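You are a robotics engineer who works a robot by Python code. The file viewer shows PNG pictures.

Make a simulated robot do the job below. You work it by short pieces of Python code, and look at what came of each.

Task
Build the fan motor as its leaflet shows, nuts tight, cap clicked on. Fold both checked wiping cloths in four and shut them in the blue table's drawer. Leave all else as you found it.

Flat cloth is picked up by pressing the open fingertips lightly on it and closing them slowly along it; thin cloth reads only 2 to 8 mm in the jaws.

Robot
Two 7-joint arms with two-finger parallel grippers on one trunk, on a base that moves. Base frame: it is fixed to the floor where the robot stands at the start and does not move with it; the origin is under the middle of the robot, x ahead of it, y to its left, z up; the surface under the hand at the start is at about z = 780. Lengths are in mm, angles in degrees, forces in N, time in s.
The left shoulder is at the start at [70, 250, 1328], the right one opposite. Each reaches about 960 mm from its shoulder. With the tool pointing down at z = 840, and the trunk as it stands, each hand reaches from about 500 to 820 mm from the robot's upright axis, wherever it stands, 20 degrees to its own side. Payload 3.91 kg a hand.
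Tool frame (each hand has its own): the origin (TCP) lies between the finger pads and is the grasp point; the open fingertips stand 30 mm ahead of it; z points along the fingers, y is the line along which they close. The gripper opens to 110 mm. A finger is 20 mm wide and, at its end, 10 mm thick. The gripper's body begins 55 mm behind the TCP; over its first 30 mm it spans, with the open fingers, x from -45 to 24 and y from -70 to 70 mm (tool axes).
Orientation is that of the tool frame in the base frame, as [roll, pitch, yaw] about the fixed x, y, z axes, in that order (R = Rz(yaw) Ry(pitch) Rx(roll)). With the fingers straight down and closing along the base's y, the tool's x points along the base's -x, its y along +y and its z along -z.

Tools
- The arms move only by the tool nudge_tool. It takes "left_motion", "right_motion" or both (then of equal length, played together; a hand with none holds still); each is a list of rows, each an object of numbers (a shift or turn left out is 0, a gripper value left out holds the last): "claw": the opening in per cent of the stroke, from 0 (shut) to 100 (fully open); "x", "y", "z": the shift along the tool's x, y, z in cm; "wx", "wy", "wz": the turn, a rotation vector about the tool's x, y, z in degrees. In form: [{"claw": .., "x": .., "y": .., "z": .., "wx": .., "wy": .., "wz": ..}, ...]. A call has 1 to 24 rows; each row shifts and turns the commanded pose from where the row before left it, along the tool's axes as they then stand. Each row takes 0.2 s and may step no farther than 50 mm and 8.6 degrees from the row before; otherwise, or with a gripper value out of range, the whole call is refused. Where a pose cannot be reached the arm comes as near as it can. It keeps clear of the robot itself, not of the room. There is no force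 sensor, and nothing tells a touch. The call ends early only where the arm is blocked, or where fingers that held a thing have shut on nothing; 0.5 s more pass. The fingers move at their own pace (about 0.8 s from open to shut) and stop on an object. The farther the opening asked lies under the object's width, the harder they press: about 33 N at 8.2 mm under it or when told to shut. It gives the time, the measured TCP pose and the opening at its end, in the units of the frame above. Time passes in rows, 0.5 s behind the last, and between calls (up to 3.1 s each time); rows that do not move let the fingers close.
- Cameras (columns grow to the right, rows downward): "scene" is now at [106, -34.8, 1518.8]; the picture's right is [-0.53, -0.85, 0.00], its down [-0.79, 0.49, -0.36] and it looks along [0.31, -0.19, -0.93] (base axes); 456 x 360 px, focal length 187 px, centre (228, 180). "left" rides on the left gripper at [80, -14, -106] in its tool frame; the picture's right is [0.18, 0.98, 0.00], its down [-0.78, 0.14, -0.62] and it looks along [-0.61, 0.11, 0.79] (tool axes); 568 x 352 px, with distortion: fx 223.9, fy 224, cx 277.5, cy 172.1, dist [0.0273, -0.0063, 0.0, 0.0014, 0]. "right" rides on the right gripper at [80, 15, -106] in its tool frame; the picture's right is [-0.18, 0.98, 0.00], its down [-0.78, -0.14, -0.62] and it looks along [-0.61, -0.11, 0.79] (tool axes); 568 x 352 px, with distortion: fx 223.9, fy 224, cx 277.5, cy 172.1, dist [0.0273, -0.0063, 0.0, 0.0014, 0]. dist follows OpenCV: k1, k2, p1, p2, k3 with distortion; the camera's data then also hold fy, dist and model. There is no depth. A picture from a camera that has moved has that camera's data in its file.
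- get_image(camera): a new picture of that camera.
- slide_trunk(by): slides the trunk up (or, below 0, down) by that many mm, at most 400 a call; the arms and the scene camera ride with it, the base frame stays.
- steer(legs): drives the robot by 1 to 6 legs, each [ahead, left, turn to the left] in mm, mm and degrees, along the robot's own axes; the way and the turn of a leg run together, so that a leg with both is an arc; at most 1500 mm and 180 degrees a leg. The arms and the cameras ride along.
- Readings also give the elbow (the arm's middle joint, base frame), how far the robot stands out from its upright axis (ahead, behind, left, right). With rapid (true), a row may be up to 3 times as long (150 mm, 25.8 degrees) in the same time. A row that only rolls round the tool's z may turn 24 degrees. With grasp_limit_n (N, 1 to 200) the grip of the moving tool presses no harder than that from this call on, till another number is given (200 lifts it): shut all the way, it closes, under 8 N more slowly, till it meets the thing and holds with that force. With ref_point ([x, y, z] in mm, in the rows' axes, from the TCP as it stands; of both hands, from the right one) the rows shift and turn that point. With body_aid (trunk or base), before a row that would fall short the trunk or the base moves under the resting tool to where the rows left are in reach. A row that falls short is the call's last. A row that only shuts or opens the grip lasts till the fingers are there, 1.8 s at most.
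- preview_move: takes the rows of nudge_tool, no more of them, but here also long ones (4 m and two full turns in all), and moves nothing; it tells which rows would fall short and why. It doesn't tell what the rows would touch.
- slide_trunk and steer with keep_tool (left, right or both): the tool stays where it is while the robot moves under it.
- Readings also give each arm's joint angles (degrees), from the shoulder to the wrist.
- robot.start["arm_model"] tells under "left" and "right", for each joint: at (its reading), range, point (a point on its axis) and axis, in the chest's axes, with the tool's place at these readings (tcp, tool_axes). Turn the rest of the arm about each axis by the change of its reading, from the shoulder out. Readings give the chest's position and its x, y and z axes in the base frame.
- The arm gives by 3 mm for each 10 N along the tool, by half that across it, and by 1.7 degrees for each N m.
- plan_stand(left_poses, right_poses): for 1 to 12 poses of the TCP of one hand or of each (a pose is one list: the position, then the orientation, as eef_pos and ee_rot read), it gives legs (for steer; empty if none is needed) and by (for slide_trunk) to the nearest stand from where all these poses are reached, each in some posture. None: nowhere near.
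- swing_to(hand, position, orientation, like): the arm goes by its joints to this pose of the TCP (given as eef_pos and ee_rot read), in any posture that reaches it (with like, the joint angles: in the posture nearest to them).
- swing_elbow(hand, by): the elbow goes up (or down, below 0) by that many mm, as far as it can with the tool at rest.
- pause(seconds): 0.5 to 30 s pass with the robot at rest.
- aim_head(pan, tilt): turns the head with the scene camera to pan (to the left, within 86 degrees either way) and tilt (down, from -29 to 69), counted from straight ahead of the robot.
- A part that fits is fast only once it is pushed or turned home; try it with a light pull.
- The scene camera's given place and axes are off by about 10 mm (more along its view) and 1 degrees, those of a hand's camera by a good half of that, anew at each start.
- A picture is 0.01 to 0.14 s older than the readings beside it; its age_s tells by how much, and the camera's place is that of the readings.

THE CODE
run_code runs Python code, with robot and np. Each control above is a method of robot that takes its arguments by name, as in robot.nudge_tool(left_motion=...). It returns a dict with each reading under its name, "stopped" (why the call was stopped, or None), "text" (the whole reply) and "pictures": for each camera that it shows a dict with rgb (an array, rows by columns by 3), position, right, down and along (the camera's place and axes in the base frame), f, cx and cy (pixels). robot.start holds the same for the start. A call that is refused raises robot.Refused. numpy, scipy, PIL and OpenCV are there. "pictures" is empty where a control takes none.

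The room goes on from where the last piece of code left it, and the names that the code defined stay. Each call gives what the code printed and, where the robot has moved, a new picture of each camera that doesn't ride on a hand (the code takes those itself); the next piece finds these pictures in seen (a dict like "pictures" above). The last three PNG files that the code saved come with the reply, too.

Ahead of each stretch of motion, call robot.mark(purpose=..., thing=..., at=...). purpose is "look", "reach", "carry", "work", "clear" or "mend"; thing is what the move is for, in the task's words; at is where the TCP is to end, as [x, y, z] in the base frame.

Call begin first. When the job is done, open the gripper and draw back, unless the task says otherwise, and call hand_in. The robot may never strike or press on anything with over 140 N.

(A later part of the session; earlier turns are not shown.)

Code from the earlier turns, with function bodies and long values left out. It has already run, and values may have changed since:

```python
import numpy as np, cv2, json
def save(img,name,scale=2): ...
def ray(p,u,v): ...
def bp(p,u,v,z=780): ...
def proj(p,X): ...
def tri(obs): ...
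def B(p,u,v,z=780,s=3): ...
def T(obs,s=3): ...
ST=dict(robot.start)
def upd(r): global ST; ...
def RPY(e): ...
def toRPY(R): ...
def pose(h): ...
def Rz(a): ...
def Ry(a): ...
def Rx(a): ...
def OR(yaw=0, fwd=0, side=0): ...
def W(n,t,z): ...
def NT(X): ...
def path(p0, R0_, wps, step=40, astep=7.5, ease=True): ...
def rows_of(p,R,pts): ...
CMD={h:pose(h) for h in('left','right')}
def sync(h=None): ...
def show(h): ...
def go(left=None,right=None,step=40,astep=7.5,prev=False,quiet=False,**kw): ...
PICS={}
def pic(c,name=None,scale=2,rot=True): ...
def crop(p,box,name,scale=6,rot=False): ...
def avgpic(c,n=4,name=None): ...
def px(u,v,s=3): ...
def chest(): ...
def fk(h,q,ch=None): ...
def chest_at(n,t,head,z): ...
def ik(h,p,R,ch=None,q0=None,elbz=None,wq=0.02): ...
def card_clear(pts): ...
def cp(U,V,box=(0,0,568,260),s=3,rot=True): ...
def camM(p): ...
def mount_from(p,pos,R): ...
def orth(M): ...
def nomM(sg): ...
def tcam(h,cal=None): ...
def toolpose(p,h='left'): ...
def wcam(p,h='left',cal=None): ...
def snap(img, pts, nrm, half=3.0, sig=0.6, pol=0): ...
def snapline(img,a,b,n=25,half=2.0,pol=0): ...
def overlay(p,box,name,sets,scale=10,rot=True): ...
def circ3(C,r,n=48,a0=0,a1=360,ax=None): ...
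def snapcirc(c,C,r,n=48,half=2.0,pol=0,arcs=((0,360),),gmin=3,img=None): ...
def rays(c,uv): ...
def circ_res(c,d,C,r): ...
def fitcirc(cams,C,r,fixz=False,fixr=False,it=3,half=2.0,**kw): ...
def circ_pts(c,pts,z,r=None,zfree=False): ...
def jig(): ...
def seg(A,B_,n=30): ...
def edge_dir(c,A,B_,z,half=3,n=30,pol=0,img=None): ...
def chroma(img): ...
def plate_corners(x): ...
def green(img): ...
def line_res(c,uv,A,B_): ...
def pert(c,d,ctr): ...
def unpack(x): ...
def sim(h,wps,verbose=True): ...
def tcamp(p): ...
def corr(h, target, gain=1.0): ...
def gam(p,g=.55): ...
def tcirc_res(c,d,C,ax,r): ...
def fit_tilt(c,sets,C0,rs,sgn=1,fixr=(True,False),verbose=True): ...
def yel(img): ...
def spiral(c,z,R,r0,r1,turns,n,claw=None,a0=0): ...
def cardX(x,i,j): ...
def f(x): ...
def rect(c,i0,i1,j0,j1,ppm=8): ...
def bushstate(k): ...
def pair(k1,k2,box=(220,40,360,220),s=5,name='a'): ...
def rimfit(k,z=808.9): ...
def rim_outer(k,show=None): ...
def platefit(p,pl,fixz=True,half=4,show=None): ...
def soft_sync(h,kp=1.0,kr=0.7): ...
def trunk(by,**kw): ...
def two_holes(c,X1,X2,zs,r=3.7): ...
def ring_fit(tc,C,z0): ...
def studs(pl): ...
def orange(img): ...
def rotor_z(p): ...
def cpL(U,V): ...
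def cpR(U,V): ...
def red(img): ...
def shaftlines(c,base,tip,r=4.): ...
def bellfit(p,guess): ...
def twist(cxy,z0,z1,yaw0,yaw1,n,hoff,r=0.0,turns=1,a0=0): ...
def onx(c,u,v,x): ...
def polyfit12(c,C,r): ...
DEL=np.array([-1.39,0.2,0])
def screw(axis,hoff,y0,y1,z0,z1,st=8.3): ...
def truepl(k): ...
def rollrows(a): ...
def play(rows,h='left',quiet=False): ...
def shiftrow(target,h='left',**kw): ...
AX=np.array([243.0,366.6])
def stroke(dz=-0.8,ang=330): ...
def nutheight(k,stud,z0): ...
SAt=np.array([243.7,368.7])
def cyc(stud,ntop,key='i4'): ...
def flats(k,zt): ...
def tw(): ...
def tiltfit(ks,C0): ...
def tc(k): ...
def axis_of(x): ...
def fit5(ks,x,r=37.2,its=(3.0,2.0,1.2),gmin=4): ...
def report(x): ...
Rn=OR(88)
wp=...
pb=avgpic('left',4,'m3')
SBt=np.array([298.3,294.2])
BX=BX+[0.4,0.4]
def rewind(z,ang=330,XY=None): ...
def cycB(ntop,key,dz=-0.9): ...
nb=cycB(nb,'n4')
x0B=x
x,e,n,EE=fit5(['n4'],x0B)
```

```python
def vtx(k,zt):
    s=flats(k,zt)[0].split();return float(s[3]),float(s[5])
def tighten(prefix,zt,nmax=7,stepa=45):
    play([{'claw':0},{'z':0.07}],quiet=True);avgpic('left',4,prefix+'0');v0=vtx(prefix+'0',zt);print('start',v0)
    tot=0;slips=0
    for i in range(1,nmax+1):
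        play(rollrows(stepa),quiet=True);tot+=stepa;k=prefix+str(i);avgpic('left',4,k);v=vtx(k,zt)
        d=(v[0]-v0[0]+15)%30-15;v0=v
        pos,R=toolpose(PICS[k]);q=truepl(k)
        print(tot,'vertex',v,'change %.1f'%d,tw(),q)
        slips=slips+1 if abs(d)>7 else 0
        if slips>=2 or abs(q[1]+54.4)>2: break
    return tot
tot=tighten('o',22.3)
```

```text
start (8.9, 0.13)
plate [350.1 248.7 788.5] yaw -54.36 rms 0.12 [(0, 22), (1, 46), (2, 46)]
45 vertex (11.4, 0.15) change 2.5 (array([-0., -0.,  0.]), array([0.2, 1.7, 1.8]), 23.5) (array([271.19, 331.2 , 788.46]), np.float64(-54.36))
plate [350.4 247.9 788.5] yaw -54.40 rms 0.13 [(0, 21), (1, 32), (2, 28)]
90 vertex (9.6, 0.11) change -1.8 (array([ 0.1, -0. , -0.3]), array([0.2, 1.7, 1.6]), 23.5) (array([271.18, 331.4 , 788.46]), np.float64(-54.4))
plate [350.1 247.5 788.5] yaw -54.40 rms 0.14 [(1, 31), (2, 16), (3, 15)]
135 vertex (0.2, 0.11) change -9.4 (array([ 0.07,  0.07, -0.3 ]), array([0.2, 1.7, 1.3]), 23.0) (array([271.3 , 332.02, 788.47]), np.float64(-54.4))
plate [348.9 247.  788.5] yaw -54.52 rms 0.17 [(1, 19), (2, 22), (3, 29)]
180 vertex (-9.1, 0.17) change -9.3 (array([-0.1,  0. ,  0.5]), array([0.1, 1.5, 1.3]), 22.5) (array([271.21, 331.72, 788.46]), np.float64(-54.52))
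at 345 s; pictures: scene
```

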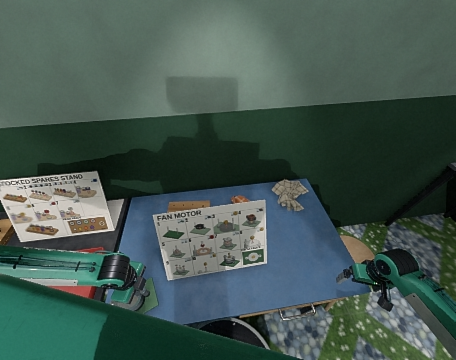

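```python
v0=vtx('o4',22.3)
for i in range(5,9):
    play([{'wz':11}],quiet=True);k='o%d'%i;avgpic('left',5,k);v=vtx(k,22.3);d=(v[0]-v0[0]+20)%30-20;v0=v
    print(v,'change %.1f'%d,tw(),truepl(k))
x,e,n,EE=fit5(['o3','o4','o8'],x0B);report(x)
c_=tc('o8');overlay(gam(PICS['o8'],.8),(190,20,380,190),'a',[proj(c_,circ3(x0B[:3],37.2,72)),proj(c_,circ3([271.9,330.8,909.6],4,12))],scale=5)
```

```text
plate [348.9 247.2 788.5] yaw -54.66 rms 0.14 [(0, 4), (1, 12), (2, 24), (3, 29)]
(-11.7, 0.22) change -2.6 (array([-0.03,  0.31,  0.8 ]), array([0.1, 1.4, 1.3]), 22.8) (array([271.4 , 331.94, 788.46]), np.float64(-54.66))
plate [348.7 247.4 788.5] yaw -54.40 rms 0.16 [(0, 11), (2, 27), (3, 29)]
(8.9, 0.06) change -9.4 (array([0.08, 0.18, 0.4 ]), array([0.1, 1.7, 1.4]), 23.8) (array([271.42, 332.01, 788.47]), np.float64(-54.4))
plate [348.8 247.5 788.5] yaw -54.50 rms 0.15 [(0, 21), (2, 29), (3, 32)]
(-5.9, 0.12) change -14.8 (array([-0.22,  0.03,  0.1 ]), array([0.2, 2.1, 1.2]), 23.8) (array([271.71, 332.01, 788.46]), np.float64(-54.5))
plate [348.5 248.  788.5] yaw -54.62 rms 0.13 [(0, 29), (2, 33), (3, 41)]
(14.4, 0.16) change -9.7 (array([-0.14,  0.14, -0.2 ]), array([0.5, 2.4, 1.2]), 23.0) (array([271.56, 332.28, 788.46]), np.float64(-54.62))
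centre [271.7 331.  855.9] tilt along AB -0.9 across -0.5 ear A 856.6 ear B 855.2
at 347 s; pictures: scene, a.png
```

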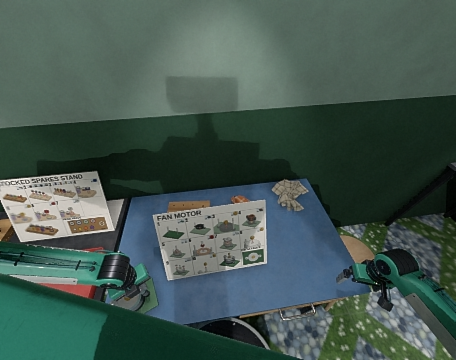

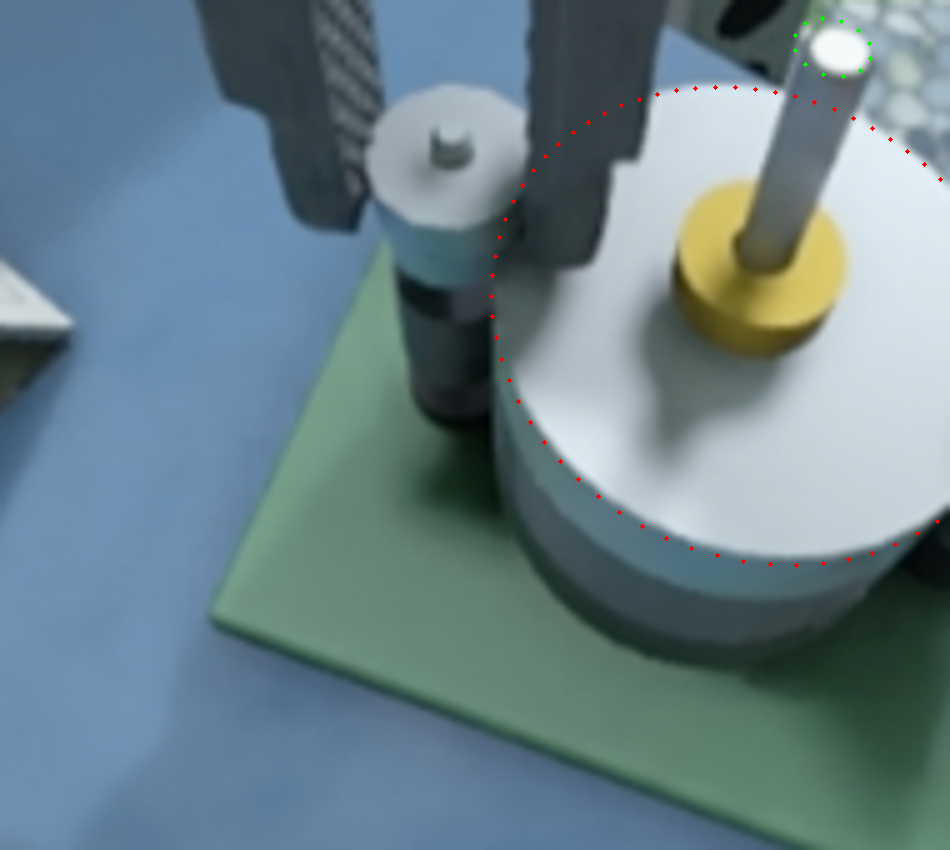

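```python
robot.mark(purpose='reach',thing='first nut',at=[243.7,368.7,892.])
play([{'claw':34/1.1}],quiet=True)
Rc=CMD['left'][1];yw=np.degrees(np.arctan2(-Rc[1,0],-Rc[0,0]));print(yw)
AX=np.array([243.2,366.9])
wp=[(np.r_[BX,912.],OR(yw+15),None),(np.r_[BX,949.],OR(yw+55),None),(np.r_[(BX+AX)/2,951.],OR(yw+112),None),(np.r_[AX,949.],OR(30),None),(np.r_[AX,912.],OR(78),None),(np.r_[AX,902.],OR(90),None)]
go(left=wp,astep=8.4)
pb=avgpic('left',3,'p0');print(nutheight('p0',SAt,870),truepl('p0'),flats('p0',33))
x,e,n,EE=fit5(['p0'],[271.5,331,856,0,0]);report(x)
c_=tc('p0');overlay(gam(PICS['p0'],.8),(190,10,330,180),'a',[proj(c_,circ3([271.5,331,856],37.2,72)),proj(c_,circ3([271.4,330.3,909.6],4,12))],scale=6)
```

```text
-136.0
left pos [243.5 369.  902.9] NT [332.2 291.7 902.9] rpy [-179.9, 0.0, -90.3] w 33.8 | meas-cmd [0.3 2.1 0.9] [-0.  -0.1 -0.3] q [13.7, 87.4, -85.8, 128.6, 25.9, -44.3, 165.4] elb [171.0, 605.0, 1370.9]
plate [349.2 249.4 788.5] yaw -54.25 rms 0.13 [(0, 22), (1, 29), (3, 19)]
(np.float64(869.63), np.float64(12.21), 0.18, array([0.23, 0.06])) (array([271.21, 331.36, 788.46]), np.float64(-54.25)) ('vertex in tool 11.1 amp 0.20', array([-0.6, -0.2, 33. ]))
centre [271.1 331.2 855.8] tilt along AB 0.6 across -0.5 ear A 855.4 ear B 856.3
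at 354 s; pictures: scene, a.png
```

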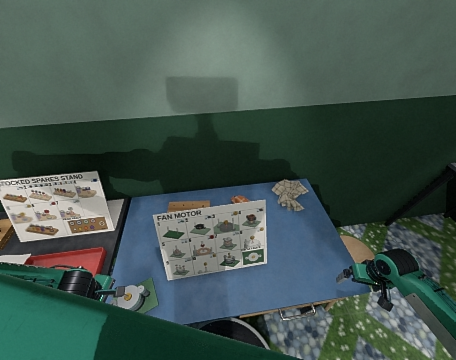

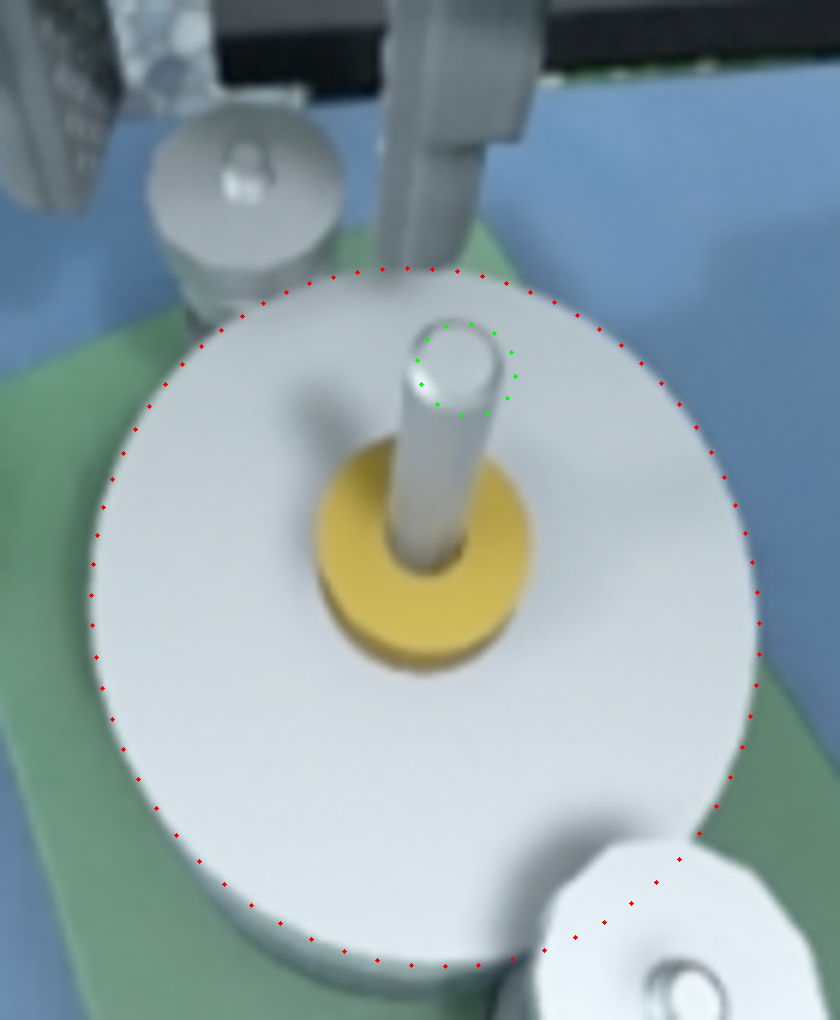

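```python
go(left=[(np.r_[AX,890.8],OR(90),None,6.)],quiet=True)
robot.mark(purpose='work',thing='first nut',at=[243.7,368.7,891.])
play([{'claw':0},{'z':0.05}]+rollrows(140));avgpic('left',4,'p1');v0=vtx('p1',22);print(v0)
tot=140;slips=0
while tot<325:
    a=min(40,332-tot);play(rollrows(a),quiet=True);tot+=a;k='p%d'%tot;avgpic('left',5,k);v=vtx(k,22);d=(v[0]-v0[0]+20)%30-20;v0=v
    print(tot,v,'change %.1f'%d,tw(),truepl(k))
    slips=slips+1 if abs(d)>5 else 0
    if slips>=2: break
```

```text
left pos [243.9 368.  891.7] NT [332.4 290.6 891.7] rpy [-179.9, 0.1, 129.8] w 22.2 | meas-cmd [0.7 1.1 1.4] [-0.1  0.  -0.2] q [24.9, 85.8, -97.9, 126.7, 25.0, -43.4, 26.8] elb [178.9, 602.8, 1363.0]
(8.6, 0.09)
plate [347.9 247.7 788.5] yaw -54.52 rms 0.15 [(0, 46), (1, 19), (2, 5), (3, 46)]
180 (7.4, 0.09) change -1.2 (array([-0.2,  0.1,  0.6]), array([0.4, 1.5, 1.3]), 22.5) (array([269.98, 332.15, 788.46]), np.float64(-54.52))
plate [347.6 247.7 788.5] yaw -54.46 rms 0.11 [(0, 46), (1, 4), (2, 19), (3, 46)]
220 (11.4, 0.21) change 4.0 (array([0.05, 0.22, 0.1 ]), array([1. , 2.2, 0.9]), 23.8) (array([270.64, 331.84, 788.47]), np.float64(-54.46))
plate [347.4 248.4 788.5] yaw -54.43 rms 0.08 [(0, 31), (2, 28), (3, 45)]
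260 (-0.9, 0.13) change -12.3 (array([-0.06, -0.21, -0.  ]), array([1.3, 1.9, 1.1]), 23.8) (array([270.93, 331.68, 788.47]), np.float64(-54.43))
plate [347.5 249.4 788.5] yaw -54.61 rms 0.12 [(0, 23), (3, 29)]
300 (-9.9, 0.17) change -9.0 (array([0.01, 0.22, 0.2 ]), array([0.5, 1.8, 1.1]), 23.8) (array([270.65, 331.71, 788.46]), np.float64(-54.61))
at 360 s; pictures: scene
```

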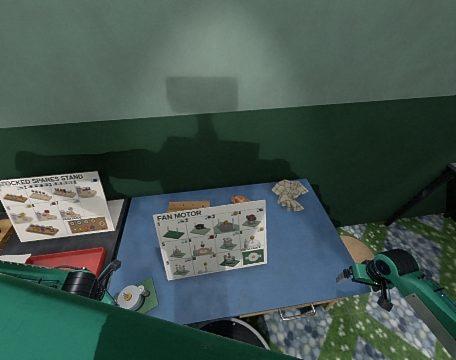

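```python
for i in range(3):
    play([{'wz':11}],quiet=True);k='q%d'%i;avgpic('left',5,k);v=vtx(k,22);d=(v[0]-v0[0]+20)%30-20;v0=v
    print(v,'change %.1f'%d,tw())
robot.mark(purpose='clear',thing='first nut',at=[244.,369.,950.])
play([{'claw':34/1.1}],quiet=True)
Rc=CMD['left'][1];yw=np.degrees(np.arctan2(-Rc[1,0],-Rc[0,0]))-360;print(yw)
go(left=[(np.r_[AX,912.],OR(yw+20),None),(np.r_[AX,950.],OR(yw+65),None),(W(365,285,953),OR(-145),None)],astep=8.4)
pb=avgpic('left',5,'q3');x,e,n,EE=fit5(['q3','q0','p260','p180'],[271.5,331,856,0,0]);report(x)
crop(gam(pb,.7),(170,20,370,220),'a',5,True)
```

```text
(11.8, 0.1) change -8.3 (array([ 0.01, -0.14,  0.1 ]), array([0.4, 1.4, 0.8]), 23.8)
(-2.6, 0.12) change -14.4 (array([-0.06,  0.08, -0.3 ]), array([0.3, 1.7, 0.9]), 22.8)
(-14.2, 0.27) change -11.6 (array([-0.09,  0.18,  0.6 ]), array([0.7, 0.9, 0.9]), 22.8)
-243.0
left pos [277.5 373.7 954. ] NT [366.3 287.2 954. ] rpy [179.9, 0.3, 34.8] w 33.8 | meas-cmd [0.6 2.5 1. ] [-0.3  0.2 -0.2] q [31.8, 93.0, -94.6, 132.8, 39.0, -46.8, -79.3] elb [159.1, 606.9, 1407.9]
centre [270.8 330.9 855.9] tilt along AB 0.2 across -0.3 ear A 855.8 ear B 856.1
at 366 s; pictures: scene, a.png
```

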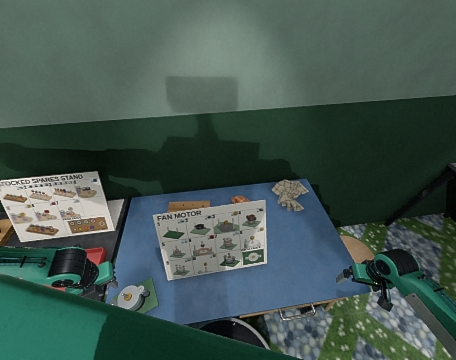

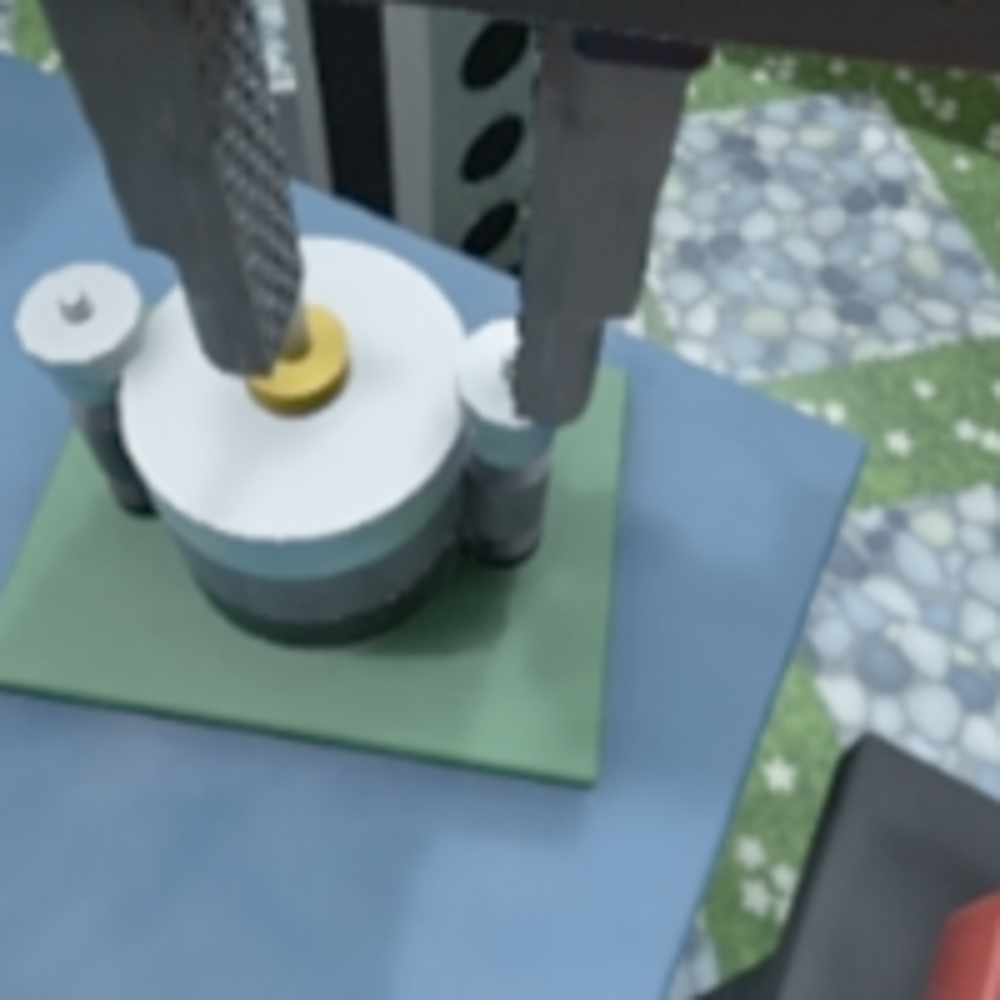

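```python
Rr=OR(-70)
wp=[(W(450,272,952),OR(-115),None),(W(550,258,945),OR(-85),None),(W(680,215,935),Rr,32),(W(705,80,915),Rr,32),(W(697,-25,875),Rr,32)]
q=sim('left',wp);print(q)
q=sim('left',wp+[(W(697,-26,830),Rr,32)])
_,_,P_=ik('left',W(697,-26,830),Rr,None,q,wq=0.05);print([NT(p_) for p_ in P_])
print(ST['chest position'],ST['trunk travel left (down, up)'])
q=np.array([50.6,33.7,-78.7,59.2,66.5,-63.4,-35.5]);_,_,P_=ik('left',W(736.7,32.9,834),OR(-68),None,q,wq=0.05);print('was',card_clear(P_),[NT(p_) for p_ in P_])
q=np.array([48.4,33.0,-74.3,58.8,64.0,-65.2,-6.6]);_,_,P_=ik('left',W(736.1,32.9,829.9),OR(-38),None,q,wq=0.05);print('was',card_clear(P_),[NT(p_) for p_ in P_])
```

```text
end q [ 53.  33. -81.  70.  64. -69. -26.] err 0.0 elbow [ 508.7  262.1 1204.3] min card clearance 89
[ 53.4212503   33.11467313 -81.20363257  70.16443887  64.46629769
 -69.21813192 -25.54470158]
end q [ 51.  30. -82.  63.  64. -65. -28.] err 0.0 elbow [ 501.2  241.8 1185. ] min card clearance 60
[array([ 150.1,   99.3, 1408.1]), array([ 176.3,  170.2, 1408. ]), array([ 272.9,  197.6, 1342.3]), array([ 501.2,  241.8, 1185. ]), array([ 572.7,  164.9, 1126.8]), array([ 697.,  -26., 1020.]), array([697., -26., 965.])]
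[36.9, -34.5, 1408.1] [-843.0, 97.0]
was 77.41014145446326 [array([ 150.1,   99.3, 1408.1]), array([ 176.3,  170.2, 1408. ]), array([ 272.3,  204. , 1344.4]), array([ 500.6,  263.6, 1192.3]), array([ 583.8,  200. , 1133.7]), array([ 736.7,   32.9, 1024. ]), array([736.7,  32.9, 969. ])]
was 69.38313916219136 [array([ 150.1,   99.3, 1408.1]), array([ 176.3,  170.2, 1408. ]), array([ 270.1,  203.5, 1340.9]), array([ 493.7,  261.8, 1181.5]), array([ 578.4,  198.8, 1124.4]), array([ 736.1,   32.9, 1019.9]), array([736.1,  32.9, 964.9])]
at 366 s; pictures: none, as the robot has not moved
```

```python
c_,A_=chest()
for dz in(0,40,70,90):
    q=np.array(ST['left_joint angles']);ch=(c_+[0,0,dz],A_);mc=1e9
    for p_,R_,_ in path(*CMD['left'],wp+[(W(697,-26,828),Rr,32)],40,10):
        q,e,P_=ik('left',p_,R_,ch,q,wq=0.05);mc=min(mc,card_clear(P_))
    print(dz,q.round(),round(e,1),round(mc),NT(P_[3]))
    q2,e2,P2=ik('left',np.r_[272,330,968.],OR(-86),ch,np.array([35,88,-98,137,34,-54,-13.]),wq=0.05);print('   jig',q2.round(),round(e2,1))
```

```text
0 [ 51.  29. -82.  62.  64. -65. -29.] 0.0 59 [ 500.8  240.8 1184.1]
   jig [ 36.  89. -97. 138.  36. -55. -13.] 0.0
40 [ 49.  26. -82.  54.  64. -61. -32.] 0.0 63 [ 492.5  218.5 1206.9]
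   jig [ 34.  84. -99. 133.  32. -53. -11.] 0.0
70 [ 47.  22. -82.  47.  65. -58. -36.] 0.0 65 [ 484.4  197.3 1223.5]
   jig [  32.   81. -100.  128.   29.  -51.   -9.] 0.0
90 [ 46.  19. -81.  41.  65. -55. -39.] 0.0 67 [ 477.9  179.8 1234.6]
   jig [  31.   79. -100.  126.   28.  -50.   -8.] 0.0
at 366 s; pictures: none, as the robot has not moved
```

```python
for dz in(0,60):
  for ez in(1185,1210,1240,1270,1300):
    q=np.array([51,29,-82,62,64,-65,-29.]);ch=(c_+[0,0,dz],A_)
    for it in range(30): q,e,P_=ik('left',W(697,-26,828),Rr,ch,q,elbz=ez+dz*.55,wq=0.02)
    print(dz,ez,q.round(),round(e,1),round(card_clear(P_)),NT(P_[3]))
```

```text
0 1185 [ 51.  29. -82.  62.  64. -65. -28.] 0.0 59 [ 501.4  240.7 1185. ]
0 1210 [ 57.  30. -93.  62.  71. -60. -26.] 0.0 71 [ 518.2  235.6 1210. ]
0 1240 [  63.   29. -107.   62.   80.  -54.  -24.] 0.0 82 [ 536.   223.1 1240. ]
0 1270 [  69.   26. -120.   62.   90.  -47.  -24.] 0.0 91 [ 550.9  202.9 1270. ]
0 1300 [  75.   22. -135.   62.  103.  -40.  -25.] 0.0 97 [ 562.   172.8 1300. ]
60 1185 [ 48.  23. -82.  50.  64. -59. -34.] 0.0 65 [ 487.3  204.9 1218. ]
60 1210 [ 53.  24. -96.  50.  75. -53. -32.] 0.0 75 [ 506.4  198.4 1243. ]
60 1240 [  60.   22. -113.   50.   88.  -47.  -31.] 0.0 85 [ 526.   181.4 1273. ]
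60 1270 [  67.   18. -132.   50.  105.  -39.  -32.] 0.0 93 [ 540.8  151.9 1303. ]
60 1300 [  71.   13. -147.   50.  123.  -33.  -37.] 0.0 96 [ 546.4  119.9 1323.5]
at 366 s; pictures: none, as the robot has not moved
```

```python
robot.mark(purpose='reach',thing='cap',at=[float(v) for v in W(697,-26,829)])
go(left=wp[:3],astep=8.4)
q=sim('left',wp[3:]+[(W(697,-26,828),Rr,32)])
r=upd(robot.swing_elbow(hand='left',by=45));print(r['stopped']);show('left')
q=sim('left',wp[3:]+[(W(697,-26,828),Rr,32)])
```

```text
left pos [600.3 388.1 936.1] NT [681.4 215.9 936.1] rpy [-179.8, 0.2, 109.7] w 33.8 | meas-cmd [1.1 1.3 1.1] [-0.3  0.1 -0.3] q [52.8, 64.9, -82.4, 89.2, 74.0, -63.6, -38.4] elb [308.0, 547.0, 1295.9]
end q [ 53.  30. -85.  63.  66. -63. -27.] err 0.0 elbow [ 507.8  241.3 1191.3] min card clearance 63
None
left pos [600.  387.9 935.3] NT [681.1 215.8 935.3] rpy [-179.9, 0.3, 109.6] w 33.8 | meas-cmd [0.8 1.1 0.3] [-0.3 -0.  -0.4] q [69.7, 64.2, -106.0, 88.9, 80.4, -55.6, -36.4] elb [333.9, 543.0, 1338.0]
end q [  62.   29. -105.   63.   79.  -54.  -24.] err 0.0 elbow [ 534.7  225.4 1236.5] min card clearance 81
at 370 s; pictures: scene
```

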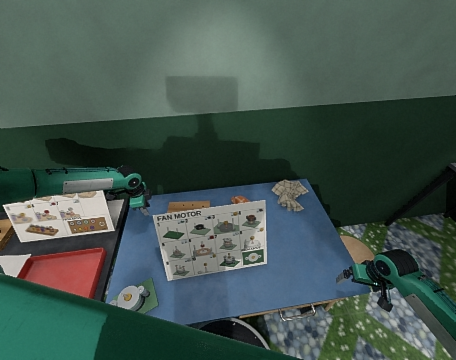

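```python
go(left=[(W(705,80,915),Rr,32),(W(696.5,-26.5,870),Rr,32)])
print(card_clear(fk('left',np.array(ST['left_joint angles']))[2]))
pb=avgpic('left',4,'t0')
crop(gam(pb,.7),(200,40,380,240),'a',5,True)
```

```text
left pos [679.  159.  870.8] NT [696.9 -25.8 870.8] rpy [180.0, 0.2, 109.6] w 33.8 | meas-cmd [0.2 0.8 0.8] [-0.2 -0.1 -0.4] q [66.2, 33.0, -105.0, 70.8, 78.3, -57.2, -21.5] elb [457.0, 382.0, 1265.0]
105.95178148573059
at 372 s; pictures: scene, a.png
```

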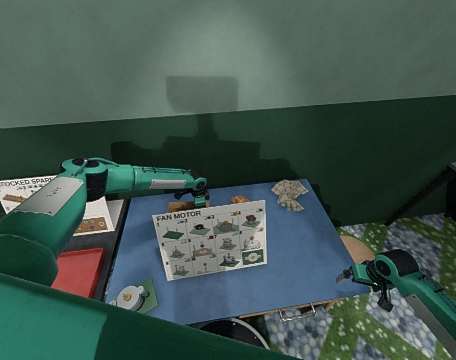

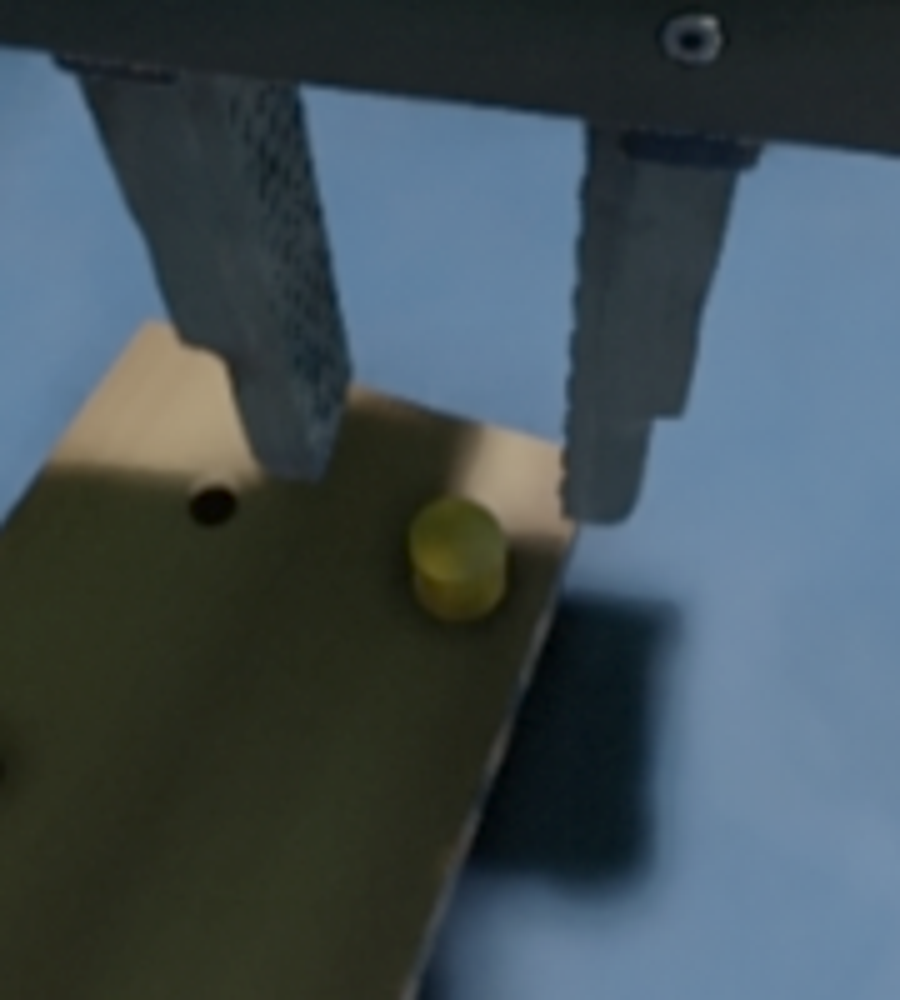

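```python
cw=wcam(gam(pb,.6));box=(200,40,380,240)
obs=[(cw,*cp(457,540,box,5)),(wcam(PICS['l1']),*cp(747,345,box,5)),(wcam(PICS['l2']),*cp(748,103,(200,110,330,215),7))]
CP,res=tri(obs);print(NT(CP),res)
CP,rc,e,_=fitcirc([cw,wcam(gam(PICS['l1'],.8)),wcam(gam(PICS['l2'],.8))],CP,8,half=1.5);print(NT(CP),rc,e)
HO,res=tri([(cw,*cp(213,505,box,5)),(wcam(PICS['l1']),*cp(511,320,box,5)),(wcam(PICS['l2']),*cp(366,92,(200,110,330,215),7)),(wcam(PICS['h0']),*cp(454,169,box,5))]);print('rack top',NT(HO),res)
overlay(gam(pb,.6),(270,105,310,150),'a',[proj(cw,circ3(CP,rc,24)),proj(cw,circ3(np.r_[CP[:2],HO[2]],rc,24))],scale=18)
```

```text
[697.2 -26.7 808. ] [array([-0.3, -0.2]), array([0.4, 0. ]), array([-0.1,  0.2])]
[697.5 -27.  807.9] 8.049291312989476 0.36876124004653266
rack top [746.2 -29.7 793.4] [array([-0.3, -0.2]), array([ 0. , -0.1]), array([-0.,  0.]), array([0.3, 0.2])]
at 372 s; pictures: a.png
```

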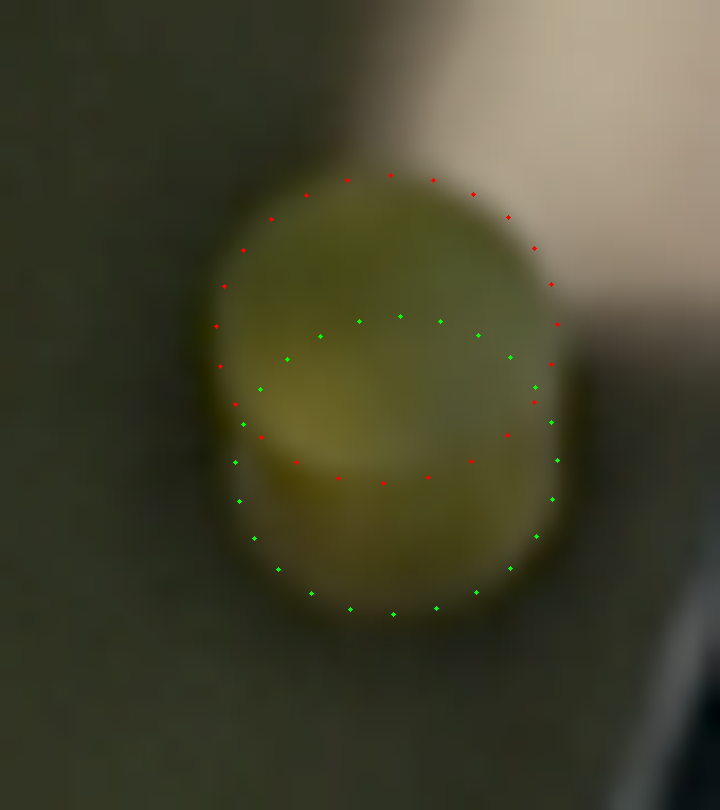

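```python
g=np.r_[(CP-Rr@DEL)[:2]-[0.3,0.8],827.8]
go(left=[(g+[0,0,18],Rr,30),(g,Rr,28,9.)])
pa=avgpic('left',4,'t1');ca=wcam(gam(pa,.6))
C2,r2,e,_=fitcirc([cw,ca,wcam(gam(PICS['l1'],.8)),wcam(gam(PICS['l2'],.8))],CP,8,half=1.5);print('cap',NT(C2),r2,e)
pos,R=toolpose(pa);print('in tool',R.T@(C2-pos))
if abs(pose('left')[0][2]-g[2])<2 and np.linalg.norm((R.T@(C2-pos))[:2])<4:
    go(left=[(g,Rr,0)])
pa2=avgpic('left',4,'t2')
pair('t1','t2',(255,120,330,195),6)
```

```text
left pos [680.  159.3 829.1] NT [697.9 -25.8 829.1] rpy [-179.9, 0.2, 109.6] w 27.8 | meas-cmd [1.  0.8 1.3] [-0.2  0.  -0.4] q [62.1, 29.8, -104.3, 63.8, 78.2, -54.5, -24.6] elb [454.1, 362.0, 1237.9]
cap [697.7 -27.  807.9] 8.121486305292276 0.3721905582112431
in tool [-1.25589123 -0.09307957 20.61220809]
left pos [679.9 159.8 829.2] NT [698.  -25.3 829.2] rpy [-179.9, 0.1, 109.6] w 14.8 | meas-cmd [0.9 1.3 1.4] [-0.1  0.1 -0.4] q [62.2, 29.8, -104.3, 63.8, 78.3, -54.5, -24.7] elb [454.1, 362.8, 1238.0]
at 374 s; pictures: scene, a.png
```

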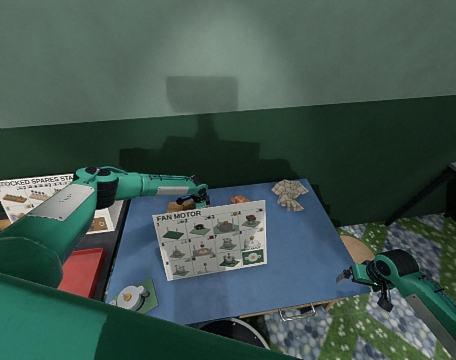

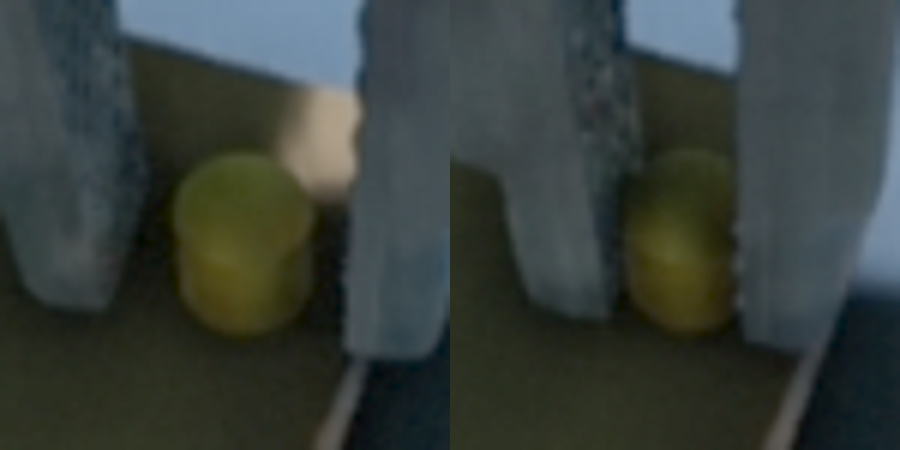

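```python
robot.mark(purpose='carry',thing='cap',at=[271.,330.,935.])
tgt=np.r_[270.5,329.,975.]
wp=[(g+[0,0,22],Rr,None,12.),(W(698,-10,880),Rr,None),(W(700,90,920),Rr,None),(W(680,215,945),Rr,None),(W(545,255,970),Rr,None),(W(420,250,976),Rr,None),(tgt,Rr,None,25.)]
sim('left',wp)
go(left=wp)
pb=avgpic('left',6,'t3');print(truepl('t3'))
crop(gam(pb,.8),(250,80,330,185),'a',10,True)
```

```text
end q [  57.   90. -119.  139.   35.  -55.    3.] err 0.0 elbow [ 327.2  539.6 1389.9] min card clearance 87
left pos [272.2 332.4 975.4] NT [350.3 248.8 975.4] rpy [-179.8, 0.0, 109.7] w 14.8 | meas-cmd [1.7 3.4 0.4] [-0.1  0.2 -0.3] q [52.7, 90.6, -113.8, 139.0, 36.6, -54.6, 1.2] elb [167.0, 606.0, 1393.0]
plate [348.9 246.7 788.5] yaw -54.24 rms 0.09 [(0, 46), (1, 42), (2, 19), (3, 46)]
(array([270.72, 331.29, 788.47]), np.float64(-54.24))
at 378 s; pictures: scene, a.png
```

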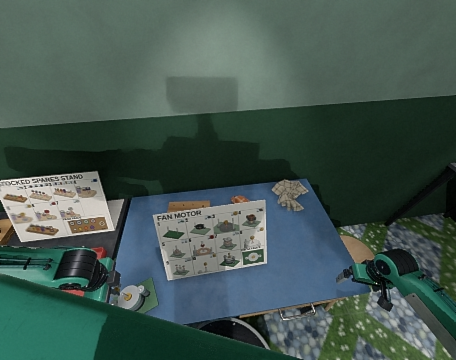

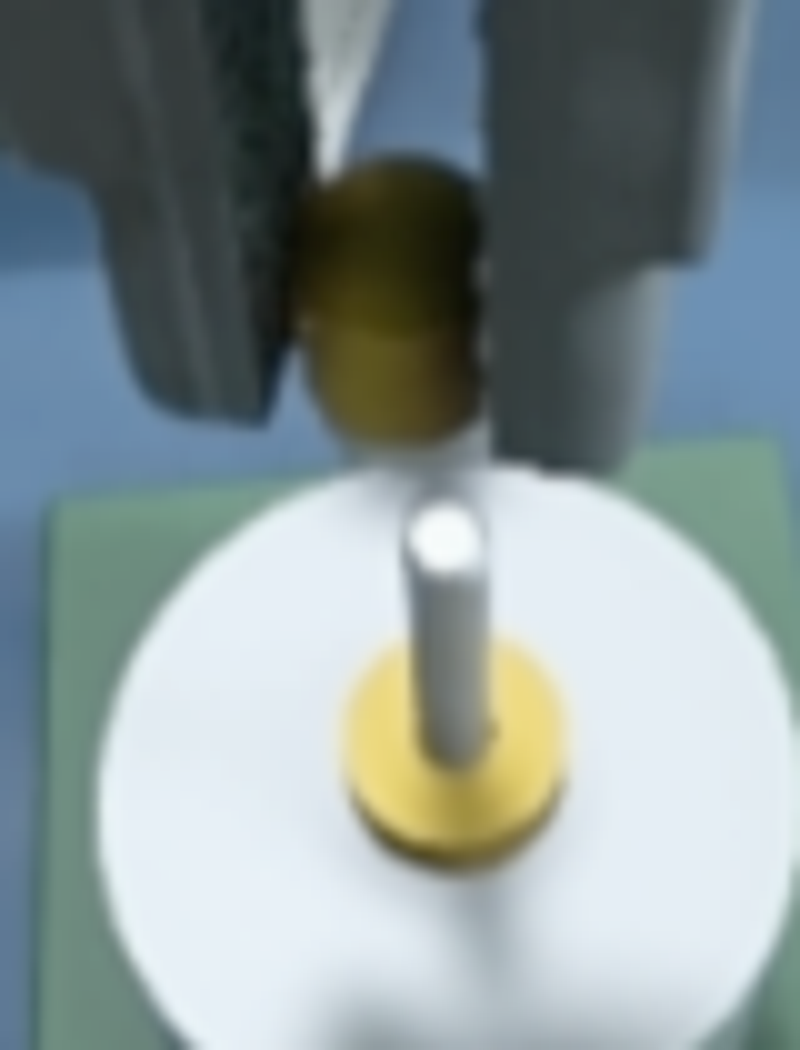

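```python
cw=wcam(gam(pb,.8));c=tcamp(gam(pb,.8));pos,R=toolpose(pb);bx=(250,80,330,185)
T_,rt,e,_=fitcirc([cw],bp(cw,*cp(445,538,bx,10),910.2),3.2,fixz=True,half=1.2,pol=-1);print('tip',T_,rt,e)
Cf,rf,e,_=fitcirc([cw],np.r_[T_[:2],866.],11.4,fixz=True,half=2.0);print('flange',Cf,rf,e)
zt=829.0-807.9
hc,rcap,e,E=fitcirc([c],[-1.5,0.2,zt],8.05,fixz=True,half=1.5,arcs=((-45,45),(135,215)),gmin=1.5);print('cap top',hc,rcap,e)
hb2,_,e,E2=fitcirc([c],hc+[0,0,14.5],rcap,fixr=True,fixz=True,half=1.5,arcs=((-70,30),),gmin=3);print('cap bottom',hb2,e)
overlay(gam(pb,.8),(268,115,312,178),'a',[proj(c,circ3(hc,rcap,24)),proj(c,circ3(hc+[0,0,14.5],rcap,24)),proj(cw,circ3(T_,rt,16))],scale=15)
print('cap mouth',pos+R@(hc+[0,0,14.5]))
# tip height, from views on either side with the camera's offset taken out
print(tri([(tc('t3'),*cp(445,538,bx,10)),(tc('p0'),*cp(455,363,(190,10,330,180),6)),(tc('o8'),*cp(840,50,(190,20,380,190),5))]))
```

```text
tip [270.95307101 330.1278639  910.2       ] 2.9767886419069876 0.2295851784656088
flange [270.34923618 330.76428182 866.        ] 12.268096502377208 0.4798674432142478
cap top [-2.11498511  0.79326391 21.1       ] 7.7875460558199965 0.24928518336694538
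cap bottom [-1.47388761  0.91414847 35.60000221] 0.38486868194334983
cap mouth [273.50216939 330.84401081 939.69287947]
(array([270.65273869, 330.95665577, 908.69251181]), [array([ 0.1, -0.3]), array([-0.3, -0.2]), array([0.1, 0.5])])
at 378 s; pictures: a.png
```

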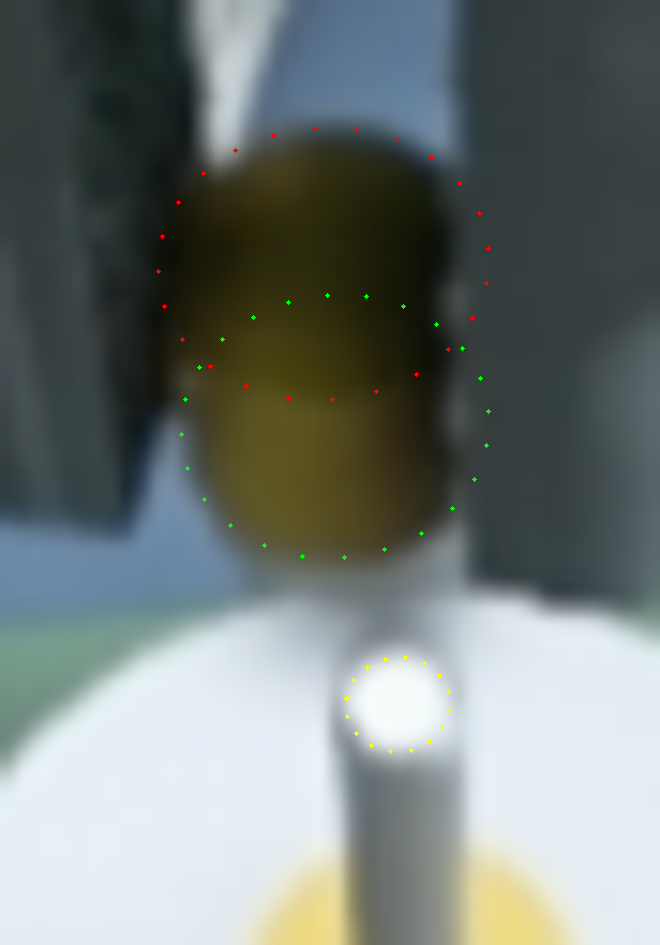

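```python
want=np.array([270.4,331.2]);xy=want-[1.2,2.6]
go(left=[(np.r_[xy,947.5],Rr,None,12.)])
pb=avgpic('left',3,'t4');pos,R=toolpose(pb);print(pos,truepl('t4'))
```

```text
left pos [271.  331.5 947.7] NT [348.9 248.2 947.7] rpy [-179.7, 0.0, 109.7] w 14.8 | meas-cmd [1.8 2.9 0.2] [-0.1  0.3 -0.3] q [50.4, 86.9, -114.8, 135.5, 33.1, -52.6, 4.6] elb [185.8, 603.0, 1376.9]
plate [348.8 246.5 788.5] yaw -54.27 rms 0.08 [(0, 46), (1, 40), (2, 13), (3, 46)]
[270.72139607 331.58169287 947.74531938] (array([270.73, 331.02, 788.47]), np.float64(-54.27))
at 380 s; pictures: scene
```

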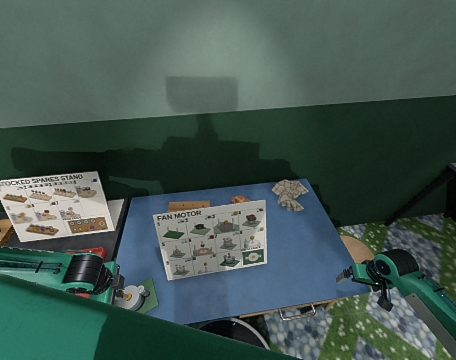

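```python
robot.mark(purpose='work',thing='cap',at=[270.5,331.,933.])
xy=xy+[-0.4,-0.5]
for z in(941.,937.):
    go(left=[(np.r_[xy,z],Rr,None,2.5)])
    if pose('left')[0][2]-z>2.2: break
pb=avgpic('left',3,'t5')
pair('t4','t5',(260,110,325,185),7)
```

```text
left pos [270.6 330.7 943.8] NT [348.3 247.6 943.8] rpy [-179.8, 0.1, 109.6] w 14.8 | meas-cmd [1.8 2.6 2.8] [-0.2  0.2 -0.4] q [49.9, 86.3, -114.9, 134.9, 32.5, -52.2, 5.0] elb [188.9, 602.1, 1373.9]
at 381 s; pictures: scene, a.png
```

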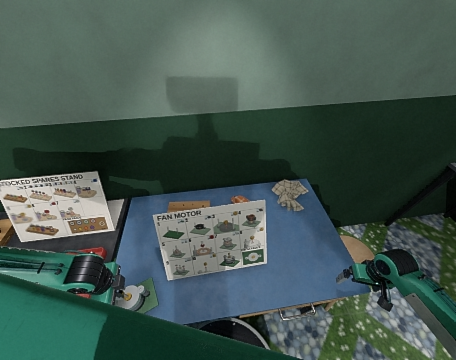

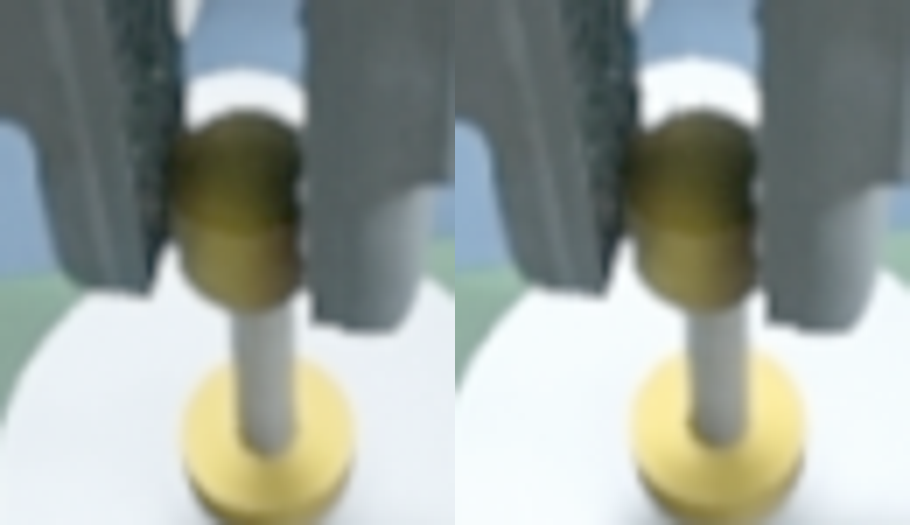

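```python
pb=avgpic('left',8,'t5');cw=wcam(gam(pb,.8));c=tcamp(gam(pb,.8));pos,R=toolpose(pb)
Tv=np.array([271.3,329.6,908.7]);print('tip in tool',R.T@(Tv-pos))
hb2,_,e,E2=fitcirc([c],[-1.8,0.3,35.6],8.05,fixr=True,fixz=True,half=1.5,arcs=((-75,75),),gmin=6,pol=1,n=90);print('cap bottom',hb2,e)
hc2,_,e,E3=fitcirc([c],[-1.8,0.3,21.1],8.05,fixr=True,fixz=True,half=1.5,arcs=((135,215),),gmin=6,pol=1,n=90);print('cap top',hc2,e)
im=gam(pb,.8)['rgb'].astype(float)[...,0]
for row in(138,137,136,135,134):
    pr=im[row,279:296];bg=np.linspace(pr[:2].mean(),pr[-2:].mean(),len(pr));w=np.clip(bg-pr,0,50);u=279+(w*np.arange(len(pr))).sum()/w.sum()
    d=ray(c,u,row);s=(-1.8-c['position'][0])/d[0];print(row,round(u,2),(c['position']+s*d).round(2))
hh=np.array([-1.8,0.3,21.1])
overlay(gam(pb,.8),(270,115,310,175),'a',[proj(c,circ3(hh,8.05,24)),proj(c,circ3(hh+[0,0,14.5],8.05,24)),shaftlines(cw,np.r_[Tv[:2],866],Tv),E2[0]],scale=16)
```

```text
tip in tool [-1.42204275  0.37977608 34.95126524]
cap bottom [-2.02808881  0.33951543 35.60001419] 0.2570996802322502
cap top [-1.75961296  0.67392649 21.10000528] 0.22860452272814247
138 287.29 [-1.8  -0.16 52.25]
137 287.19 [-1.8  -0.19 53.92]
136 287.05 [-1.8  -0.25 55.6 ]
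135 286.99 [-1.8  -0.25 57.32]
134 286.98 [-1.8  -0.2  59.09]
at 381 s; pictures: a.png
```

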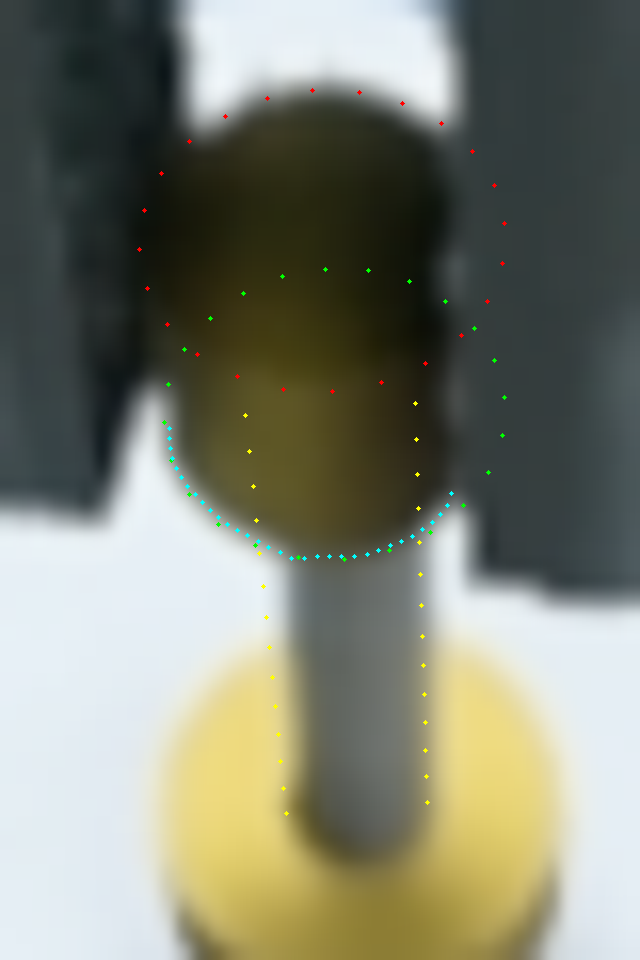

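```python
xy2=xy+[-0.65,0.3]
go(left=[(np.r_[xy,944.3],Rr,None),(np.r_[xy2,944.6],Rr,None),(np.r_[xy2,944.],Rr,None),(np.r_[xy2,940.5],Rr,None,2.)]);xy=xy2
pb=avgpic('left',4,'t6');pos,R=toolpose(pb);print('tip in tool',R.T@(Tv-pos))
```

```text
left pos [269.6 331.  943.7] NT [347.4 248.1 943.7] rpy [-179.8, 0.0, 109.6] w 14.8 | meas-cmd [1.4 2.6 3.2] [-0.1  0.2 -0.4] q [49.7, 86.4, -114.9, 135.0, 32.3, -52.2, 5.2] elb [188.0, 602.1, 1374.1]
tip in tool [-2.10077456  1.06170549 34.93075775]
at 382 s; pictures: scene
```

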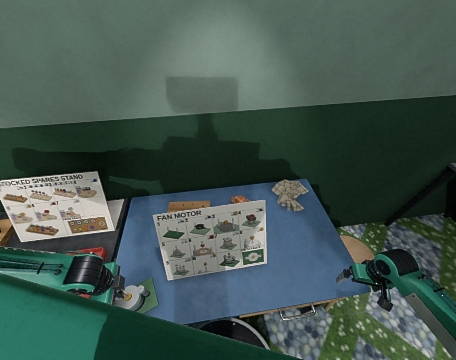

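```python
ho=np.array([-0.5,0.1]);cxy=xy+[0.3,0]+(Rr@np.r_[ho,0])[:2]
go(left=twist(cxy,940.5,939.6,-70,-105,10,ho,r=1.1,turns=1.5))
pb=avgpic('left',4,'t7')
pair('t6','t7',(260,110,325,185),7)
```

```text
left pos [270.1 331.5 939.3] NT [348.  248.5 939.3] rpy [179.9, 0.1, 74.7] w 14.8 | meas-cmd [ 1.4  3.  -0.3] [-0.1 -0.1 -0.3] q [56.7, 85.7, -122.7, 134.5, 31.1, -51.4, -28.4] elb [194.0, 601.1, 1373.9]
at 385 s; pictures: scene, a.png
```

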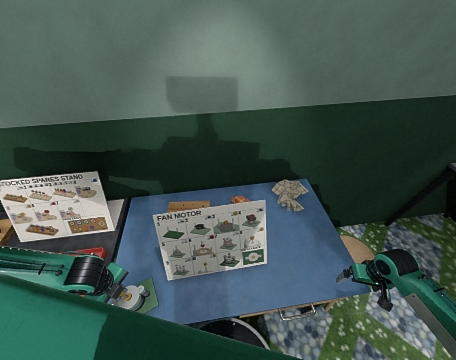

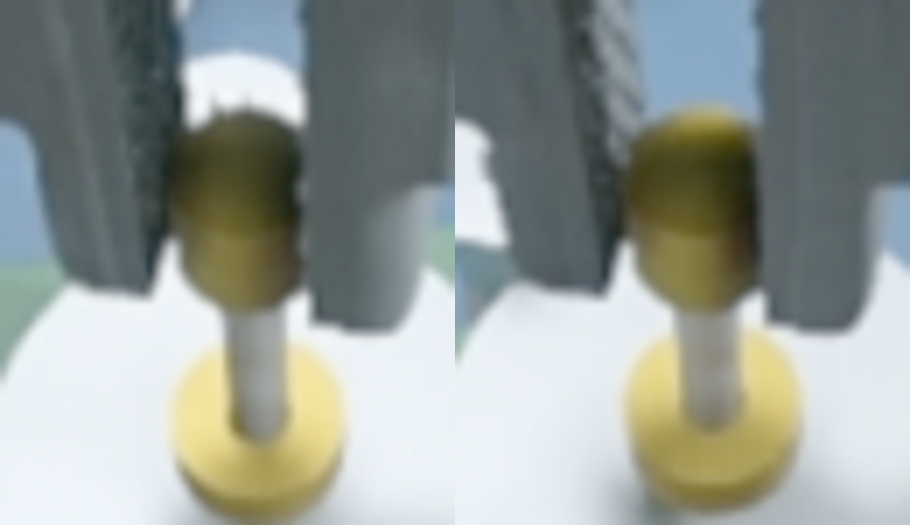

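```python
Rc=CMD['left'][1];xy=CMD['left'][0][:2].copy()
def capz(k):
    c=tcamp(gam(PICS[k],.8));return fitcirc([c],[-1.8,0.3,21.1],8.05,fixr=True,fixz=True,half=3,arcs=((145,205),),gmin=4,n=90)[0].round(1)
print(capz('t7'))
for z in(934.,930.,927.):
    go(left=[(np.r_[xy,z],Rc,None,2.5)]);avgpic('left',3,'t8');print(capz('t8'))
    if pose('left')[0][2]-z>7: break
pair('t7','t8',(260,110,325,185),7)
```

```text
[-1.2  1.2 21.1]
left pos [269.5 331.1 933.3] NT [347.3 248.3 933.3] rpy [179.8, 0.1, 74.6] w 14.8 | meas-cmd [ 0.8  2.6 -0.7] [-0.1 -0.2 -0.4] q [56.0, 84.8, -122.8, 133.7, 30.2, -50.9, -27.4] elb [197.9, 600.1, 1369.9]
[-1.2  1.3 21.1]
left pos [269.6 330.4 933. ] NT [347.2 247.5 933. ] rpy [179.8, 0.1, 74.6] w 14.8 | meas-cmd [0.9 1.9 3. ] [-0.1 -0.2 -0.4] q [55.9, 84.6, -122.8, 133.6, 30.1, -50.8, -27.3] elb [199.1, 600.0, 1369.1]
[-1.2  1.3 21.1]
left pos [269.9 329.7 931.9] NT [347.3 246.8 931.9] rpy [179.7, 0.1, 74.7] w 14.8 | meas-cmd [1.2 1.2 4.9] [-0.2 -0.3 -0.3] q [55.7, 84.5, -122.7, 133.4, 30.0, -50.6, -27.1] elb [199.9, 600.1, 1369.0]
[-1.1  1.2 21.1]
at 387 s; pictures: scene, a.png
```

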